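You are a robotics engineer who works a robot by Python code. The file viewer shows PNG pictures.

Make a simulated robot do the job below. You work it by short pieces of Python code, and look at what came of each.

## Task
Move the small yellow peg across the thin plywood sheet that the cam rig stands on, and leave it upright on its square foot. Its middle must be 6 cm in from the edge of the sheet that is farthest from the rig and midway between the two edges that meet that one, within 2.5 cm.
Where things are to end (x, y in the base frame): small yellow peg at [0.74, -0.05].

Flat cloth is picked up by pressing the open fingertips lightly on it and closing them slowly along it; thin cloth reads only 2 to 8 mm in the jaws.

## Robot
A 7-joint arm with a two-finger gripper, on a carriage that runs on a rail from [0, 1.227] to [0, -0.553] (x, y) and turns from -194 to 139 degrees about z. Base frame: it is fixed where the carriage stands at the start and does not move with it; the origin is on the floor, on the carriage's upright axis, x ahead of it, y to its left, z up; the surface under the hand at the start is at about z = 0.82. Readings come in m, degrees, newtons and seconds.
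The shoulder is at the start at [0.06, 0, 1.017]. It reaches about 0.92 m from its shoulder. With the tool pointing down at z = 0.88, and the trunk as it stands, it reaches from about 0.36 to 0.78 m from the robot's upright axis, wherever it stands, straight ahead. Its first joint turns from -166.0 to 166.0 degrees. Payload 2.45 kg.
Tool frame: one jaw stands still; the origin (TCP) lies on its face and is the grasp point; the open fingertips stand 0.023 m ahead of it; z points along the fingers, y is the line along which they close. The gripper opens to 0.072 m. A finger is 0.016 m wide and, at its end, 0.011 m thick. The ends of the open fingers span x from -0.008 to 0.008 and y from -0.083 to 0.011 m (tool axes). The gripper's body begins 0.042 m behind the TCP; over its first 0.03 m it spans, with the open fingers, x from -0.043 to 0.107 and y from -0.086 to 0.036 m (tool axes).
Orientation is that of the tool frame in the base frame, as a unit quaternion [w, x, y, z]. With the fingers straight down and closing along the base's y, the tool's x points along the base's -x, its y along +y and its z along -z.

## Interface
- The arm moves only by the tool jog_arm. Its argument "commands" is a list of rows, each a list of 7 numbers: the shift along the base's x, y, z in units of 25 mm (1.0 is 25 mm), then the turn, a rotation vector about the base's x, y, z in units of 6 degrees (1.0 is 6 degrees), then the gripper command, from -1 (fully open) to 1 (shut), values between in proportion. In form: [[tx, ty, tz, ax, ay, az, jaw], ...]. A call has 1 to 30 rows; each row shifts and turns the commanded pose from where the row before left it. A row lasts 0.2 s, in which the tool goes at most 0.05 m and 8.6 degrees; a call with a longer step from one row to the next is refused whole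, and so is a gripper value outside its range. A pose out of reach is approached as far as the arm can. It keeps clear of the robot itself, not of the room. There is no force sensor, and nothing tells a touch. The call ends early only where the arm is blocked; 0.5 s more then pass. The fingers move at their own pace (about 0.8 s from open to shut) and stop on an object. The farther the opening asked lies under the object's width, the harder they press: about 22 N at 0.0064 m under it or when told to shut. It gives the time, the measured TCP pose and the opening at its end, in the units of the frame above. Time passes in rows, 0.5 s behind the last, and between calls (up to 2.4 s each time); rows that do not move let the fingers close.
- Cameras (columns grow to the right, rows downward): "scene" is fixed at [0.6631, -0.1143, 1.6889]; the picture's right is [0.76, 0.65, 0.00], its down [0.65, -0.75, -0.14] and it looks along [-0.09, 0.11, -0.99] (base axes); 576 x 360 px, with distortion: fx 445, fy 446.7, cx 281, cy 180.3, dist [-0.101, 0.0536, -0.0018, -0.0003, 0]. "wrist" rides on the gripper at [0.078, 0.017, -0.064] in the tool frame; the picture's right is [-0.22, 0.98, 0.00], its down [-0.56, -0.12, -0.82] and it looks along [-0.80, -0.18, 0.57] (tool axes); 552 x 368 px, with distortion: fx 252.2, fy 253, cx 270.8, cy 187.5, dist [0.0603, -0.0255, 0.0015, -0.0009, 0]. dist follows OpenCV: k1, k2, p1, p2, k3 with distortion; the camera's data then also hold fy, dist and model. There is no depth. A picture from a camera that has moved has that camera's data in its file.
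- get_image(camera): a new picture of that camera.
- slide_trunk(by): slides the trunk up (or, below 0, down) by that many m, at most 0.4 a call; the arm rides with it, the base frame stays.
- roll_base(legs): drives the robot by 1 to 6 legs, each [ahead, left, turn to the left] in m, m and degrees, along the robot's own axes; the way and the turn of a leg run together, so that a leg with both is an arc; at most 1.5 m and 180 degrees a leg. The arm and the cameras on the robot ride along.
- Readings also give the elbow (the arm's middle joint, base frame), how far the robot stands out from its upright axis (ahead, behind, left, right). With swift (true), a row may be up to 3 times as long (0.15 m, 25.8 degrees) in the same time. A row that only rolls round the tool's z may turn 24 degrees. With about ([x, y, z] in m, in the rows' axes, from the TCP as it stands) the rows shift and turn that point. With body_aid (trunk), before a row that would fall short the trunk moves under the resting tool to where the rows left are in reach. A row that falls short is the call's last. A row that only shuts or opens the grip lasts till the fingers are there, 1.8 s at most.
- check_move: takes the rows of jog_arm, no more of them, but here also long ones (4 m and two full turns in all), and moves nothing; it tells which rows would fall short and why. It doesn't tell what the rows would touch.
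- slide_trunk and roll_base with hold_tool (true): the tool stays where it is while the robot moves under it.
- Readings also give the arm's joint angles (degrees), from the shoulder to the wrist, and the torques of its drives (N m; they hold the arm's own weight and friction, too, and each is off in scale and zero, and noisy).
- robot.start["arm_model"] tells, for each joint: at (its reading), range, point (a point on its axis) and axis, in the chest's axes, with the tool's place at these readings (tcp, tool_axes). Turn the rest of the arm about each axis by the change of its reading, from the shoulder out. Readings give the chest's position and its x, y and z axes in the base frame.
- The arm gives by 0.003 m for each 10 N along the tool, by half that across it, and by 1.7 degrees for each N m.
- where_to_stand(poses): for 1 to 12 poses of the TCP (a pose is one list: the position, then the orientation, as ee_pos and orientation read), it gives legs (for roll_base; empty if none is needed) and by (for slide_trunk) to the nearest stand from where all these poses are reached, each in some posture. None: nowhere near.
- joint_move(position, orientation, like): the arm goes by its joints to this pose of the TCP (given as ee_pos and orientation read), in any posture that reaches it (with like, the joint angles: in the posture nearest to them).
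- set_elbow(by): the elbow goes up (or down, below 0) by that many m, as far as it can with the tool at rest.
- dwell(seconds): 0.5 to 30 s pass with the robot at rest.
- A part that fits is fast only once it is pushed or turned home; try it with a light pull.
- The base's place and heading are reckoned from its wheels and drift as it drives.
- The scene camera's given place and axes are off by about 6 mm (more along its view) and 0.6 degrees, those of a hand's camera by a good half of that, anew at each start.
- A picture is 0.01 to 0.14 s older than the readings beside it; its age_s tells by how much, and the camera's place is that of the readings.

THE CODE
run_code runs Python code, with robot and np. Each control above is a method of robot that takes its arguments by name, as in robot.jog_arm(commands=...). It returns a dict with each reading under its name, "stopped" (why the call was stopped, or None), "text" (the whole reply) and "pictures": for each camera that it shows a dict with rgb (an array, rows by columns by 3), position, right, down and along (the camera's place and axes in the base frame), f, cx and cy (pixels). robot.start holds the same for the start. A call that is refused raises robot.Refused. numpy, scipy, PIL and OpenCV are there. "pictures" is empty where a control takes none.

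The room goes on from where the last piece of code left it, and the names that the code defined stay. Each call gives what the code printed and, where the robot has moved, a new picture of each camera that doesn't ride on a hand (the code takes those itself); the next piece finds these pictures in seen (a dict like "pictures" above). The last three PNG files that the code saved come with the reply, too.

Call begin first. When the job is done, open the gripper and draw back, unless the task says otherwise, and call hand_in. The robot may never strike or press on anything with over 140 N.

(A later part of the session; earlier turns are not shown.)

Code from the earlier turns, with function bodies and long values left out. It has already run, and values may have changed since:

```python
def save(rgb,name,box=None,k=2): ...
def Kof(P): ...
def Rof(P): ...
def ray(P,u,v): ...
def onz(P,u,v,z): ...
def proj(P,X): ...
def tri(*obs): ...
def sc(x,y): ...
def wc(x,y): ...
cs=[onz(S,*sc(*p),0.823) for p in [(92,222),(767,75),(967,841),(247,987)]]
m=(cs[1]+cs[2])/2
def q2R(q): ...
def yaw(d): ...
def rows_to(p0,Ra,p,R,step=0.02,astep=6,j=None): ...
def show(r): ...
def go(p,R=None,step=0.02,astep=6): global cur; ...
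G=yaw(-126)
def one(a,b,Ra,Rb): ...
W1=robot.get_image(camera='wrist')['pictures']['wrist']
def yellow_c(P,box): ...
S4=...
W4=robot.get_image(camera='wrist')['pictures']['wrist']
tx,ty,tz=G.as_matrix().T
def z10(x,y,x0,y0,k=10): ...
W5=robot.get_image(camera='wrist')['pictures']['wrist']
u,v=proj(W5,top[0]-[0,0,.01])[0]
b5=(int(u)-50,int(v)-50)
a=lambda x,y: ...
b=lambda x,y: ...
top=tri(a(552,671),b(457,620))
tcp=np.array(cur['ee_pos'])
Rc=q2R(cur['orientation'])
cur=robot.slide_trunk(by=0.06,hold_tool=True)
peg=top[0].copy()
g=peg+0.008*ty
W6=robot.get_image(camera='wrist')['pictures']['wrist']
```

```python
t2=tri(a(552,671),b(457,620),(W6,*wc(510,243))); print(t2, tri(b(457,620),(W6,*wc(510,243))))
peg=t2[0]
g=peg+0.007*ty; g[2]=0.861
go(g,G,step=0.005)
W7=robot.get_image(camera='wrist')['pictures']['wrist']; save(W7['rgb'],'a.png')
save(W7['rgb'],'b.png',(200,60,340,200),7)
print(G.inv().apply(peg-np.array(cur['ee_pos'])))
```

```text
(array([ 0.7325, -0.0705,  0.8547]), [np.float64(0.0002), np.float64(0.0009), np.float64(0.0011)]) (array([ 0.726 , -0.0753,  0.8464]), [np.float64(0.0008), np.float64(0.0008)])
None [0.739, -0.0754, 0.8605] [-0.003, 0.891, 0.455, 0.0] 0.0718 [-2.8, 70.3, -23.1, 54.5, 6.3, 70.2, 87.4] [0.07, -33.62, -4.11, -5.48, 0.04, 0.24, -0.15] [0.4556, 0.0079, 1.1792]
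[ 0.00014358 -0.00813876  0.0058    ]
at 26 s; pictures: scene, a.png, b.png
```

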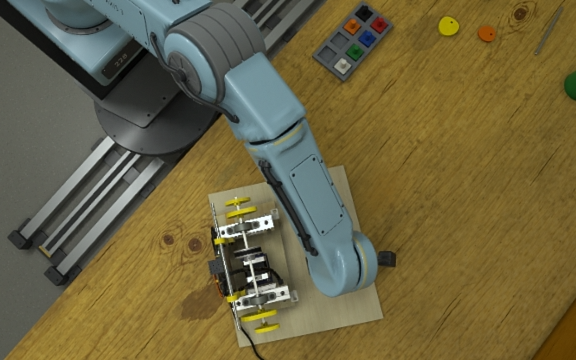

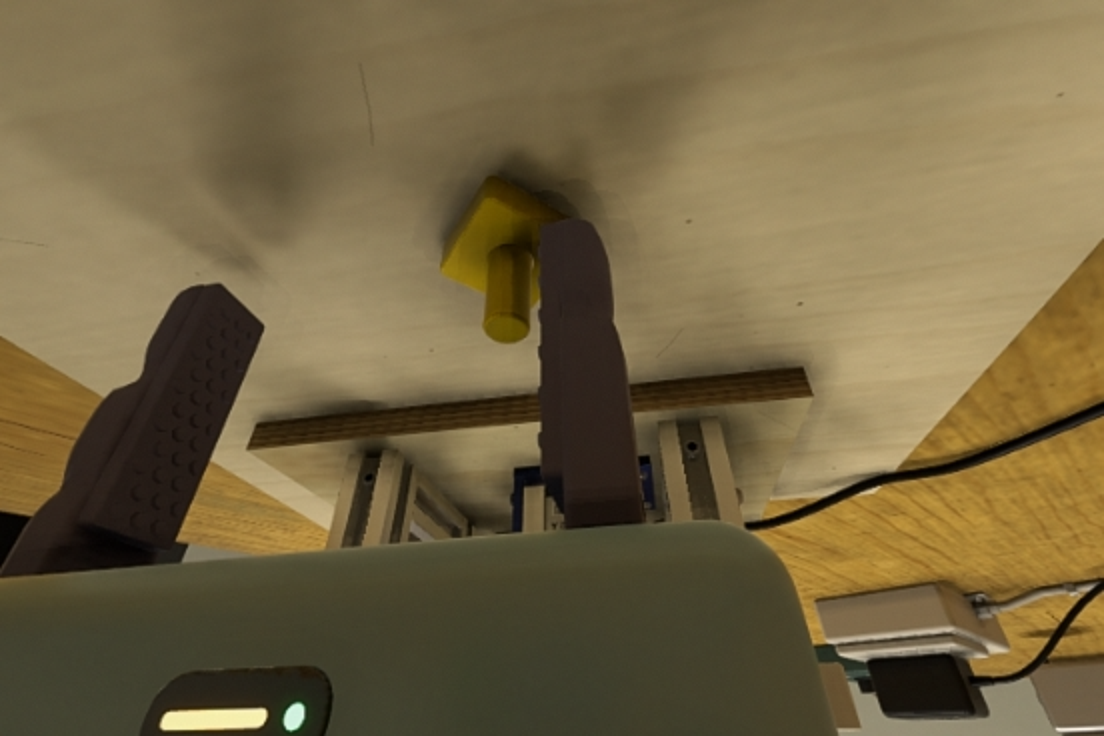

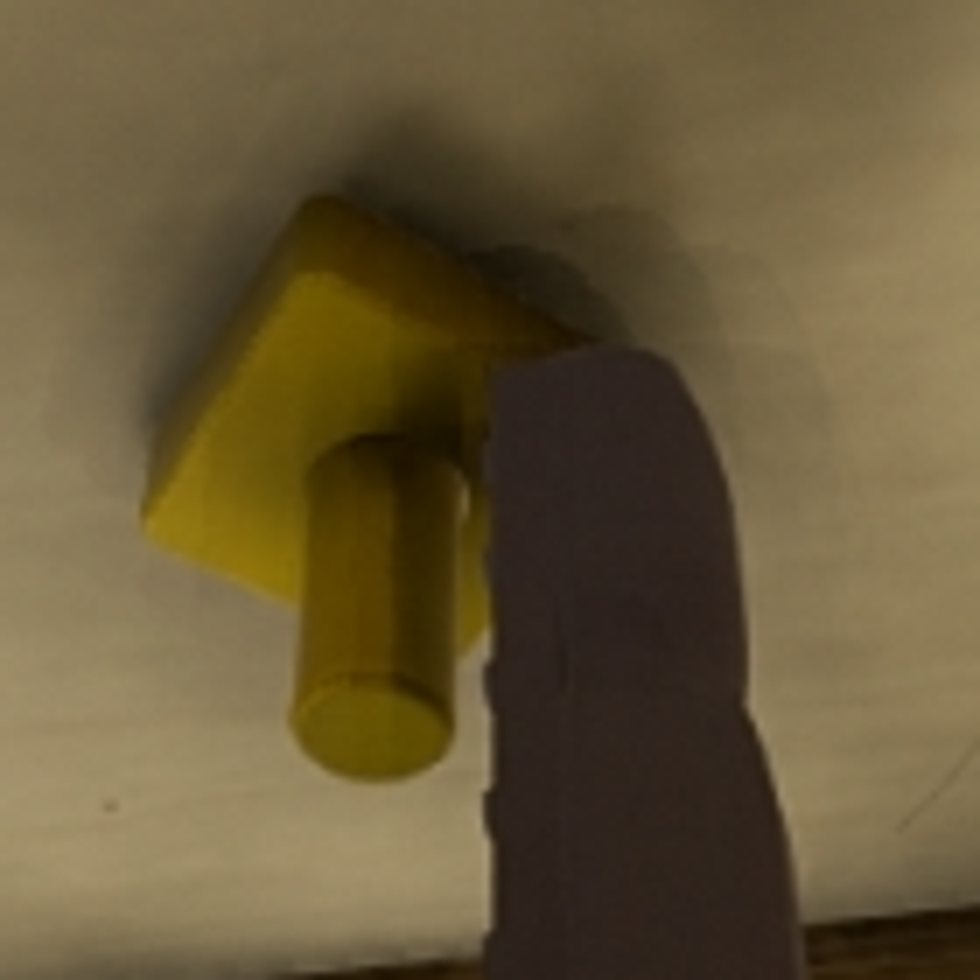

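```python
c7=(W7,*z10(372,728,200,60,7))
for obs in [(c7,a(552,671)),(c7,(W6,*wc(510,243))),(c7,b(457,620))]:
    X,e=tri(*obs); print(X,e,G.inv().apply(X-np.array(cur['ee_pos'])).round(4))
d=-0.002*ty/0.025
cur=robot.jog_arm(commands=[[float(d[0]),float(d[1]),0,0,0,0,-1]]); show(cur)
js=[-0.5,0,0.3,0.45,0.55,0.62,0.68,0.74,0.8,0.9,1,1,1]
cur=robot.jog_arm(commands=[[0,0,0,0,0,0,j] for j in js]); jaw=1.0; show(cur)
zgrasp=cur['ee_pos'][2]
W8=robot.get_image(camera='wrist')['pictures']['wrist']; save(W8['rgb'],'a.png')
save(W8['rgb'],'b.png',(200,60,340,200),7)
```

```text
[ 0.7324 -0.0713  0.8545] [np.float64(0.0004), np.float64(0.0004)] [-0.0006 -0.0077  0.006 ]
[ 0.7315 -0.0712  0.8544] [np.float64(0.0007), np.float64(0.0007)] [-0.001  -0.0085  0.0061]
[ 0.7417 -0.0647  0.8647] [np.float64(0.0), np.float64(0.0)] [ 0.0102 -0.0041 -0.0042]
None [0.7388, -0.0747, 0.861] [-0.003, 0.891, 0.455, 0.0] 0.0718 [-3.0, 70.0, -23.1, 55.1, 6.5, 69.7, 87.5] [0.03, -33.58, -4.37, -5.63, 0.04, 0.26, -0.12] [0.4537, 0.0076, 1.1811]
None [0.7388, -0.0748, 0.8609] [-0.003, 0.891, 0.455, 0.0] 0.0086 [-3.0, 70.0, -23.1, 55.1, 6.5, 69.7, 87.5] [0.06, -33.31, -4.49, -5.86, 0.01, 0.26, -0.14] [0.4537, 0.0076, 1.1811]
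at 31 s; pictures: scene, a.png, b.png
```

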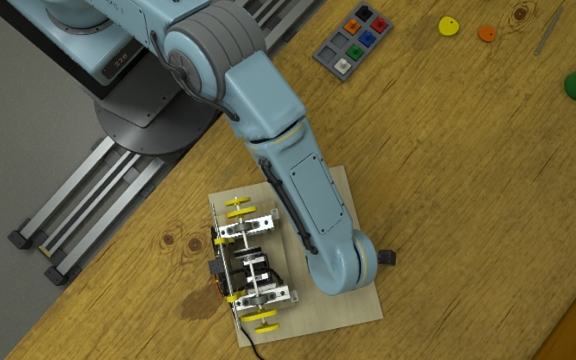

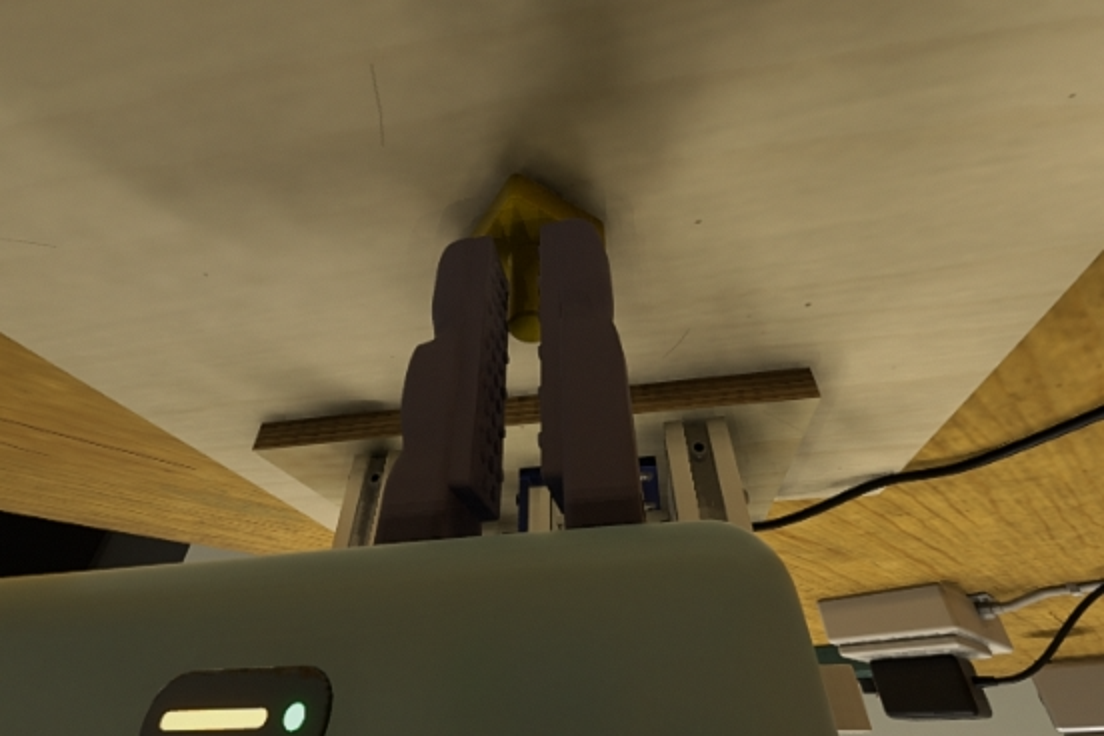

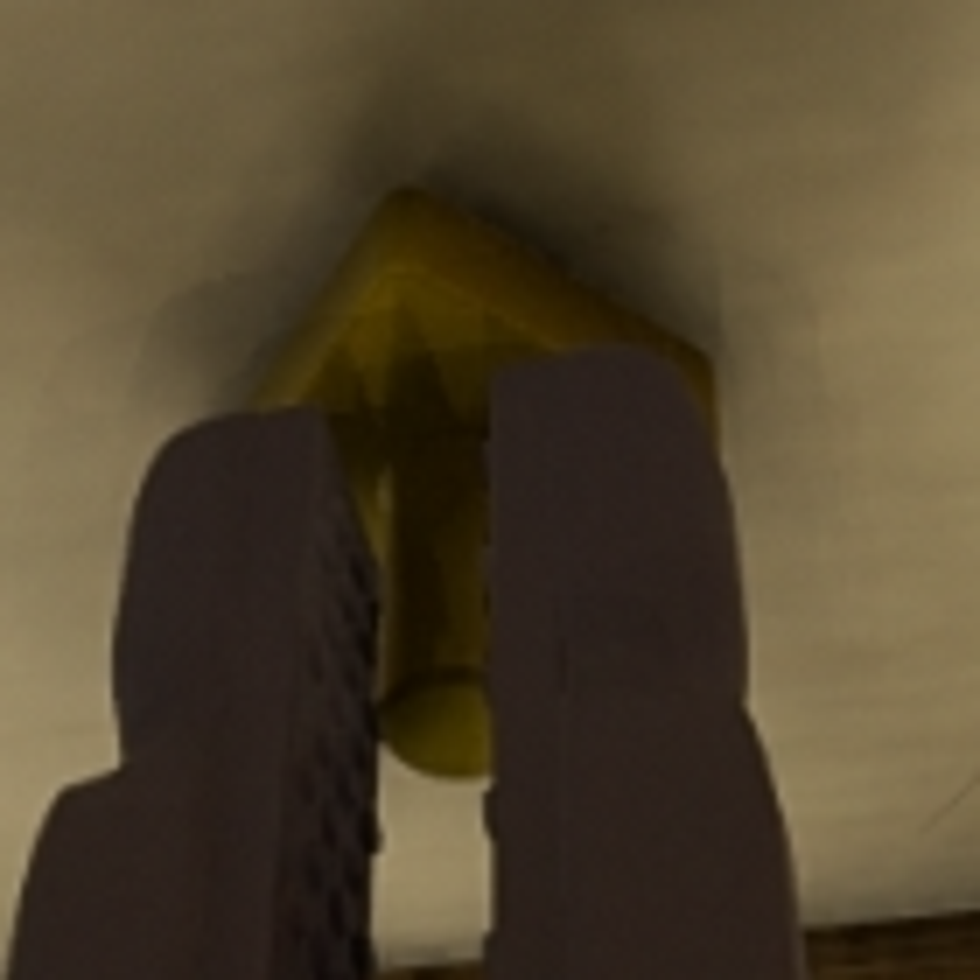

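```python
p=np.array(cur['ee_pos']); go(p+[0,0,0.015],G,step=0.004)
W9=robot.get_image(camera='wrist')['pictures']['wrist']; save(W9['rgb'],'a.png',(200,60,340,200),7)
goal=np.array([0.7405,-0.0505,0])
T=goal+0.0045*ty+0.002*tx; T[2]=zgrasp+0.012
if cur['gripper_width']>0.006: go(T,G,step=0.006)
W10=robot.get_image(camera='wrist')['pictures']['wrist']; save(W10['rgb'],'b.png',(200,60,340,200),7); save(W10['rgb'],'c.png')
```

```text
None [0.739, -0.0739, 0.8766] [0.001, 0.89, 0.455, 0.002] 0.0086 [-3.4, 68.5, -23.5, 55.9, 6.0, 70.3, 87.4] [0.0, -32.78, -4.76, -5.94, -0.04, 0.34, -0.13] [0.4494, 0.0091, 1.1894]
None [0.7431, -0.0516, 0.873] [0.001, 0.892, 0.451, -0.002] 0.0086 [-5.2, 69.7, -24.1, 53.7, 5.6, 71.9, 89.9] [0.84, -33.05, -4.6, -5.95, -0.03, 0.35, -0.19] [0.4532, 0.0192, 1.1798]
at 33 s; pictures: scene, a.png, b.png, c.png
```

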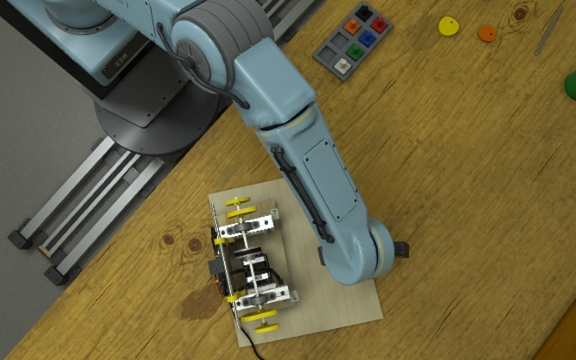

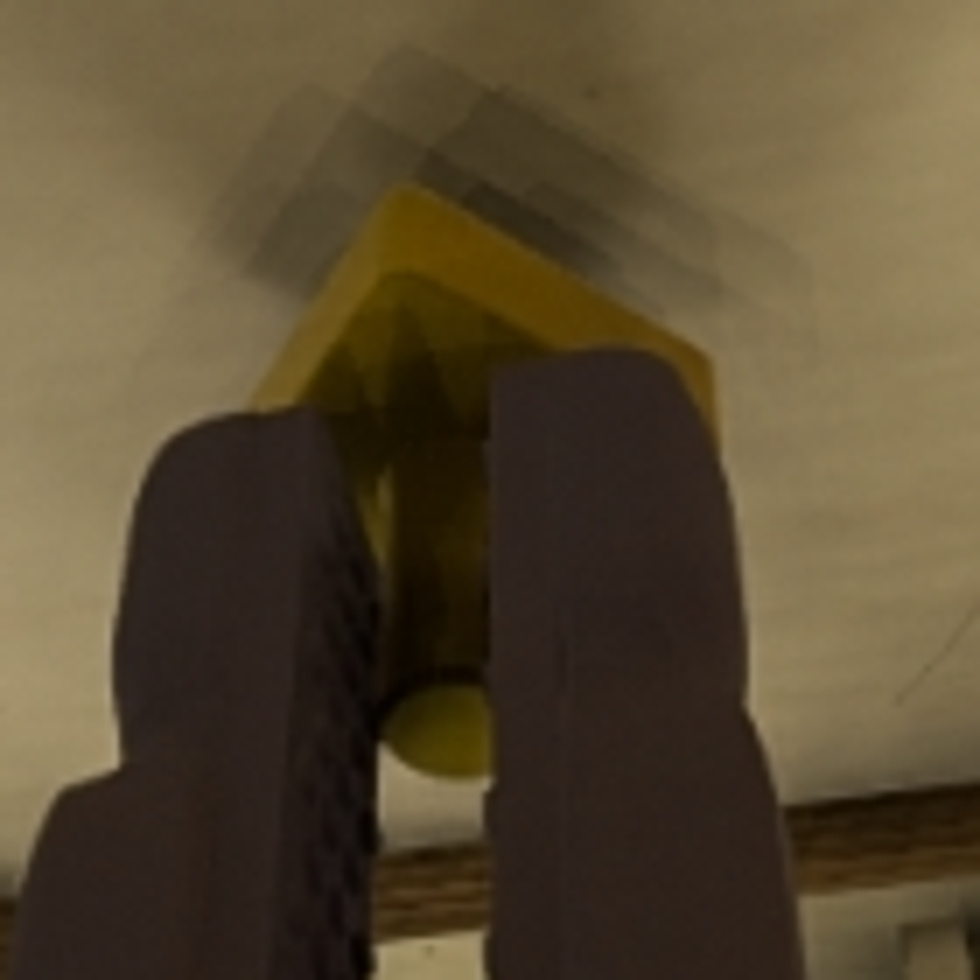

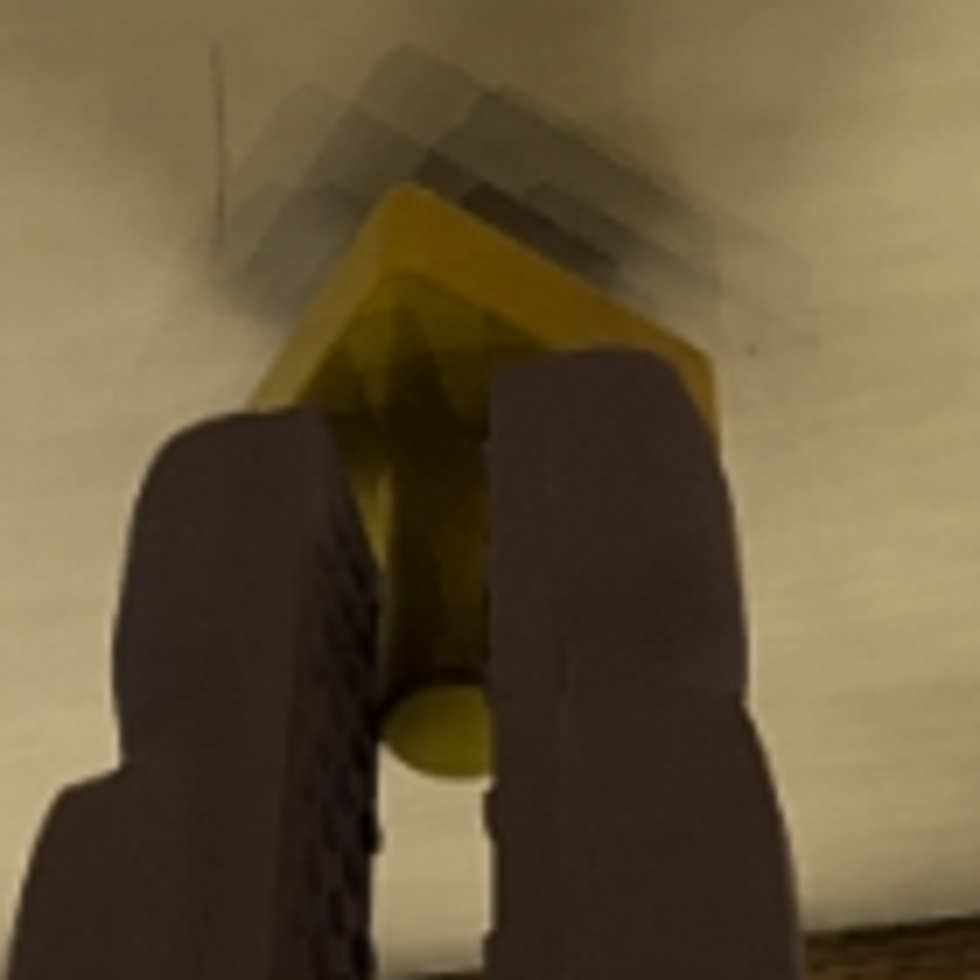

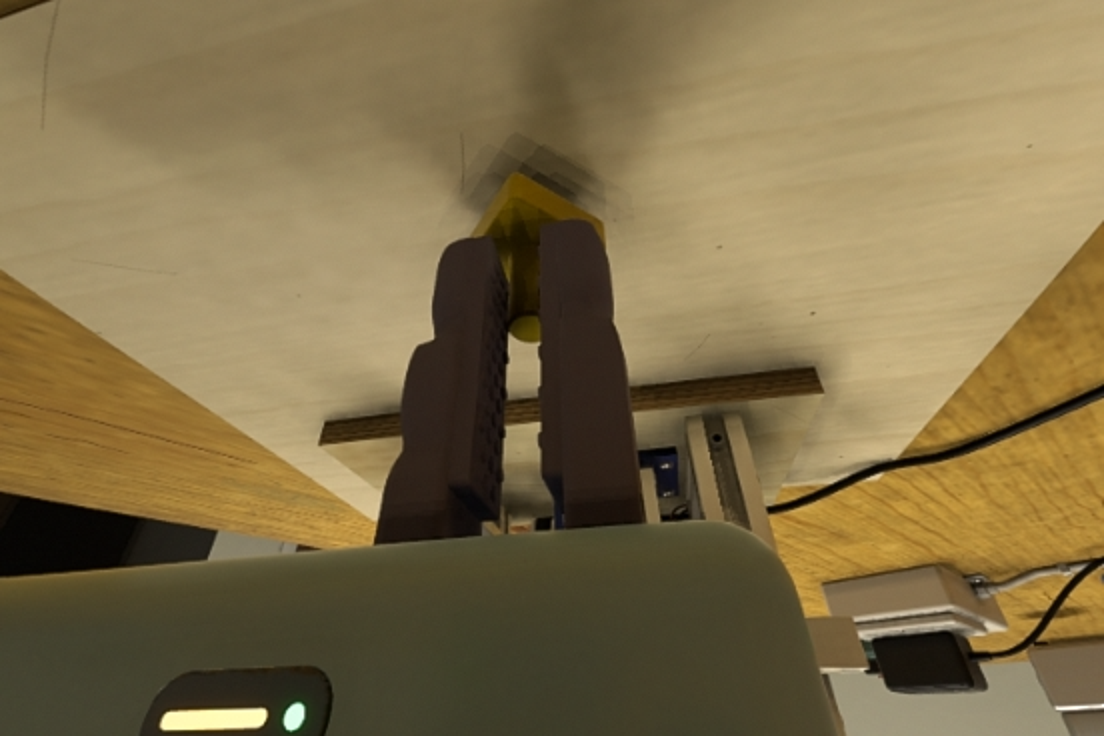

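```python
T[2]=zgrasp+0.004; go(T,G,step=0.003)
T[2]=zgrasp-0.0005; go(T,G,step=0.0015)
if cur['ee_pos'][2]>zgrasp+0.0003:
    go([*cur['ee_pos'][:2],zgrasp-0.0005],None,step=0.001)
Wp=robot.get_image(camera='wrist')['pictures']['wrist']; save(Wp['rgb'],'a.png',(200,60,340,200),7)
cur=robot.jog_arm(commands=[[0,0,0,0,0,0,j] for j in [0.85,0.78,0.72,0.66,0.55,0.3,0,0]]); jaw=0.0; show(cur)
p=np.array(cur['ee_pos']); go(p+0.005*ty,None,step=0.002)
p=np.array(cur['ee_pos']); go(p+[0,0,0.04],None,step=0.008)
W11=robot.get_image(camera='wrist')['pictures']['wrist']; save(W11['rgb'],'b.png')
```

```text
None [0.7462, -0.0522, 0.8657] [0.0, 0.891, 0.455, 0.001] 0.0086 [-4.9, 70.6, -23.6, 53.0, 6.1, 71.2, 89.5] [-0.43, -34.05, -4.56, -5.86, -0.03, 0.38, -0.1] [0.4537, 0.0202, 1.1739]
None [0.7464, -0.0512, 0.8611] [0.0, 0.891, 0.455, 0.001] 0.0086 [-4.9, 70.9, -23.6, 53.1, 6.3, 70.7, 89.7] [-0.56, -31.4, -3.64, -5.42, 0.03, 0.49, -0.14] [0.4553, 0.0176, 1.1729]
None [0.7459, -0.0514, 0.8603] [-0.001, 0.892, 0.452, -0.002] 0.0362 [-4.9, 71.3, -23.7, 52.4, 6.0, 71.6, 89.8] [0.26, -33.62, -4.37, -5.72, 0.02, 0.32, -0.15] [0.4553, 0.0172, 1.1709]
None [0.7491, -0.0531, 0.8599] [-0.001, 0.892, 0.452, -0.003] 0.0362 [-4.4, 71.9, -23.7, 50.9, 5.6, 72.5, 89.6] [0.26, -33.41, -4.5, -5.78, 0.05, 0.25, -0.15] [0.4559, 0.0167, 1.1663]
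None [0.7491, -0.0539, 0.9003] [-0.002, 0.892, 0.452, -0.003] 0.0362 [-4.7, 68.5, -24.5, 51.2, 3.8, 76.4, 88.4] [0.11, -32.52, -4.37, -5.89, -0.01, 0.34, -0.17] [0.4491, 0.0178, 1.1917]
at 40 s; pictures: scene, a.png, b.png
```

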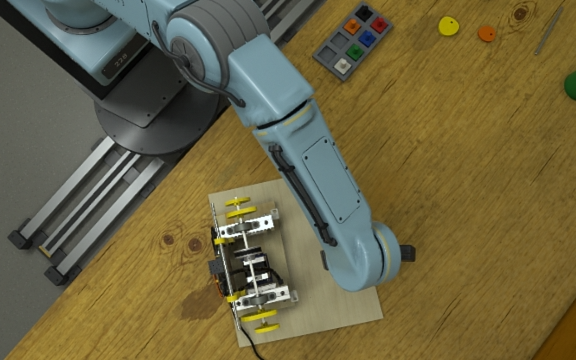

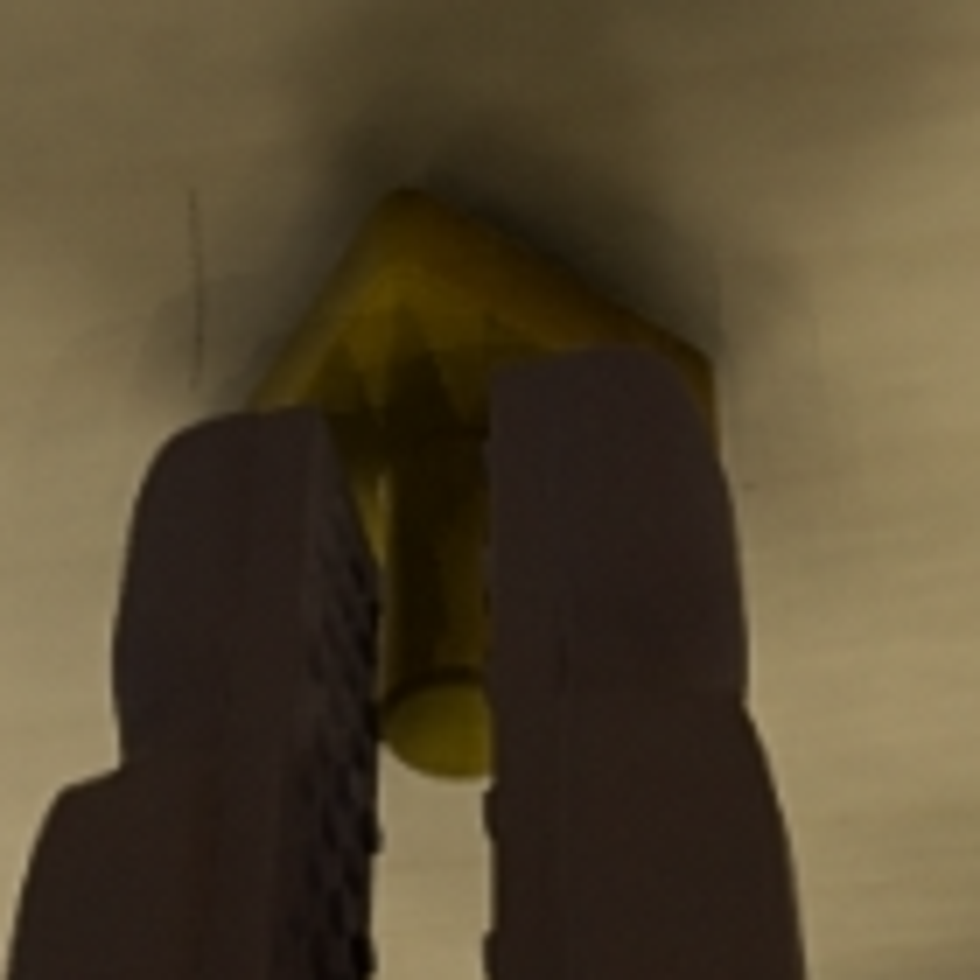

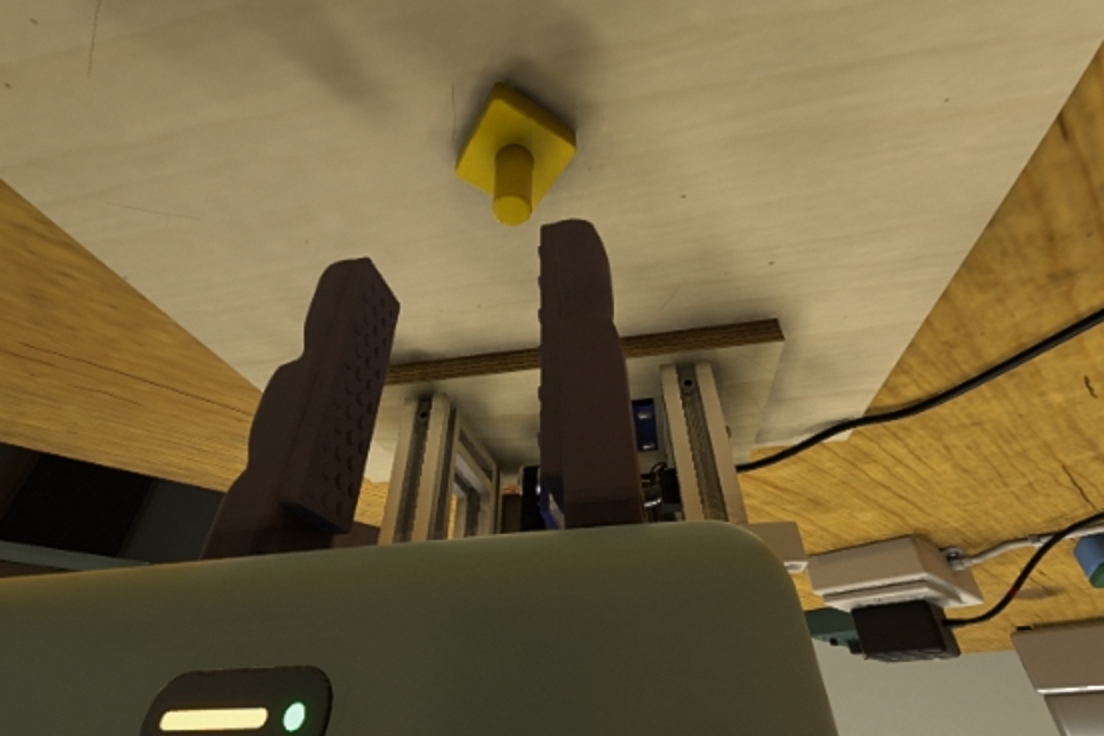

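```python
print('wrist',onz(W11,*wc(512,209),0.854))
jaw=-1.0
go([.74,-.01,.98],G); go([.66,.10,1.06],G)
for i in range(3):
    cur=robot.dwell(seconds=5)
    Sf=robot.get_image(camera='scene')['pictures']['scene']
    c=yellow_c(Sf,(312,232,348,268)); X=onz(Sf,c[0],c[1],0.834)
    e=(cs[2]-cs[1]);L=np.linalg.norm(e);e/=L; nn=np.array([e[1],-e[0],0])
    print(cur['time'],c,X.round(4),'in from edge',round((X-cs[1])@nn,4),'off middle',round((X-m)@e,4))
save(Sf['rgb'],'a.png',(190,150,410,360),5)
```

```text
wrist [ 0.74179287 -0.04907416  0.854     ]
None [0.7412, -0.0093, 0.9809] [0.002, 0.89, 0.456, 0.002] 0.0721 [-9.6, 60.7, -26.1, 54.1, 0.6, 82.1, 89.4] [0.58, -32.05, -4.96, -6.14, -0.01, 0.38, -0.11] [0.4271, 0.0434, 1.2453]
None [0.6607, 0.1002, 1.0592] [-0.001, 0.89, 0.456, -0.003] 0.0721 [-25.0, 45.1, -28.9, 73.6, -0.6, 79.1, 98.1] [0.37, -27.59, -4.62, -6.24, -0.01, 0.42, -0.17] [0.35, 0.116, 1.3362]
48.4 (np.float64(333.39), np.float64(248.5), np.int64(177)) [ 0.7432 -0.0542  0.834 ] in from edge 0.061 off middle 0.0015
53.4 (np.float64(333.35), np.float64(248.51), np.int64(177)) [ 0.7432 -0.0543  0.834 ] in from edge 0.0611 off middle 0.0015
58.4 (np.float64(333.38), np.float64(248.54), np.int64(178)) [ 0.7433 -0.0543  0.834 ] in from edge 0.061 off middle 0.0016
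at 58 s; pictures: scene, a.png
```

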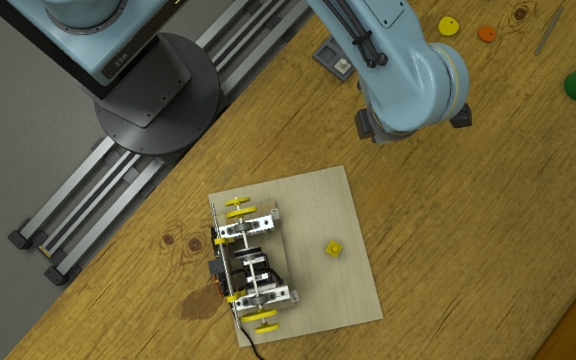

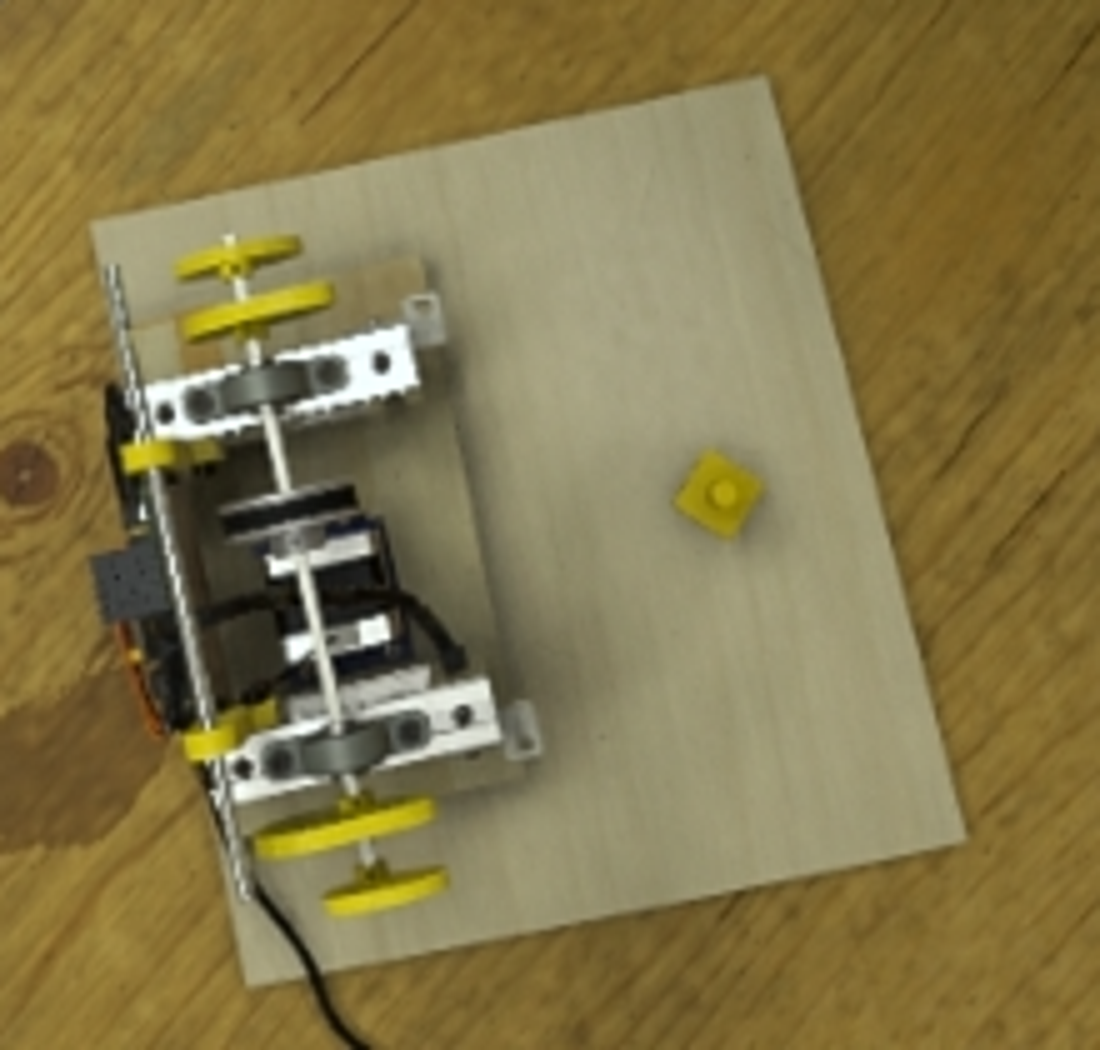

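Request:
hand_in()

```text
Handed in.
```

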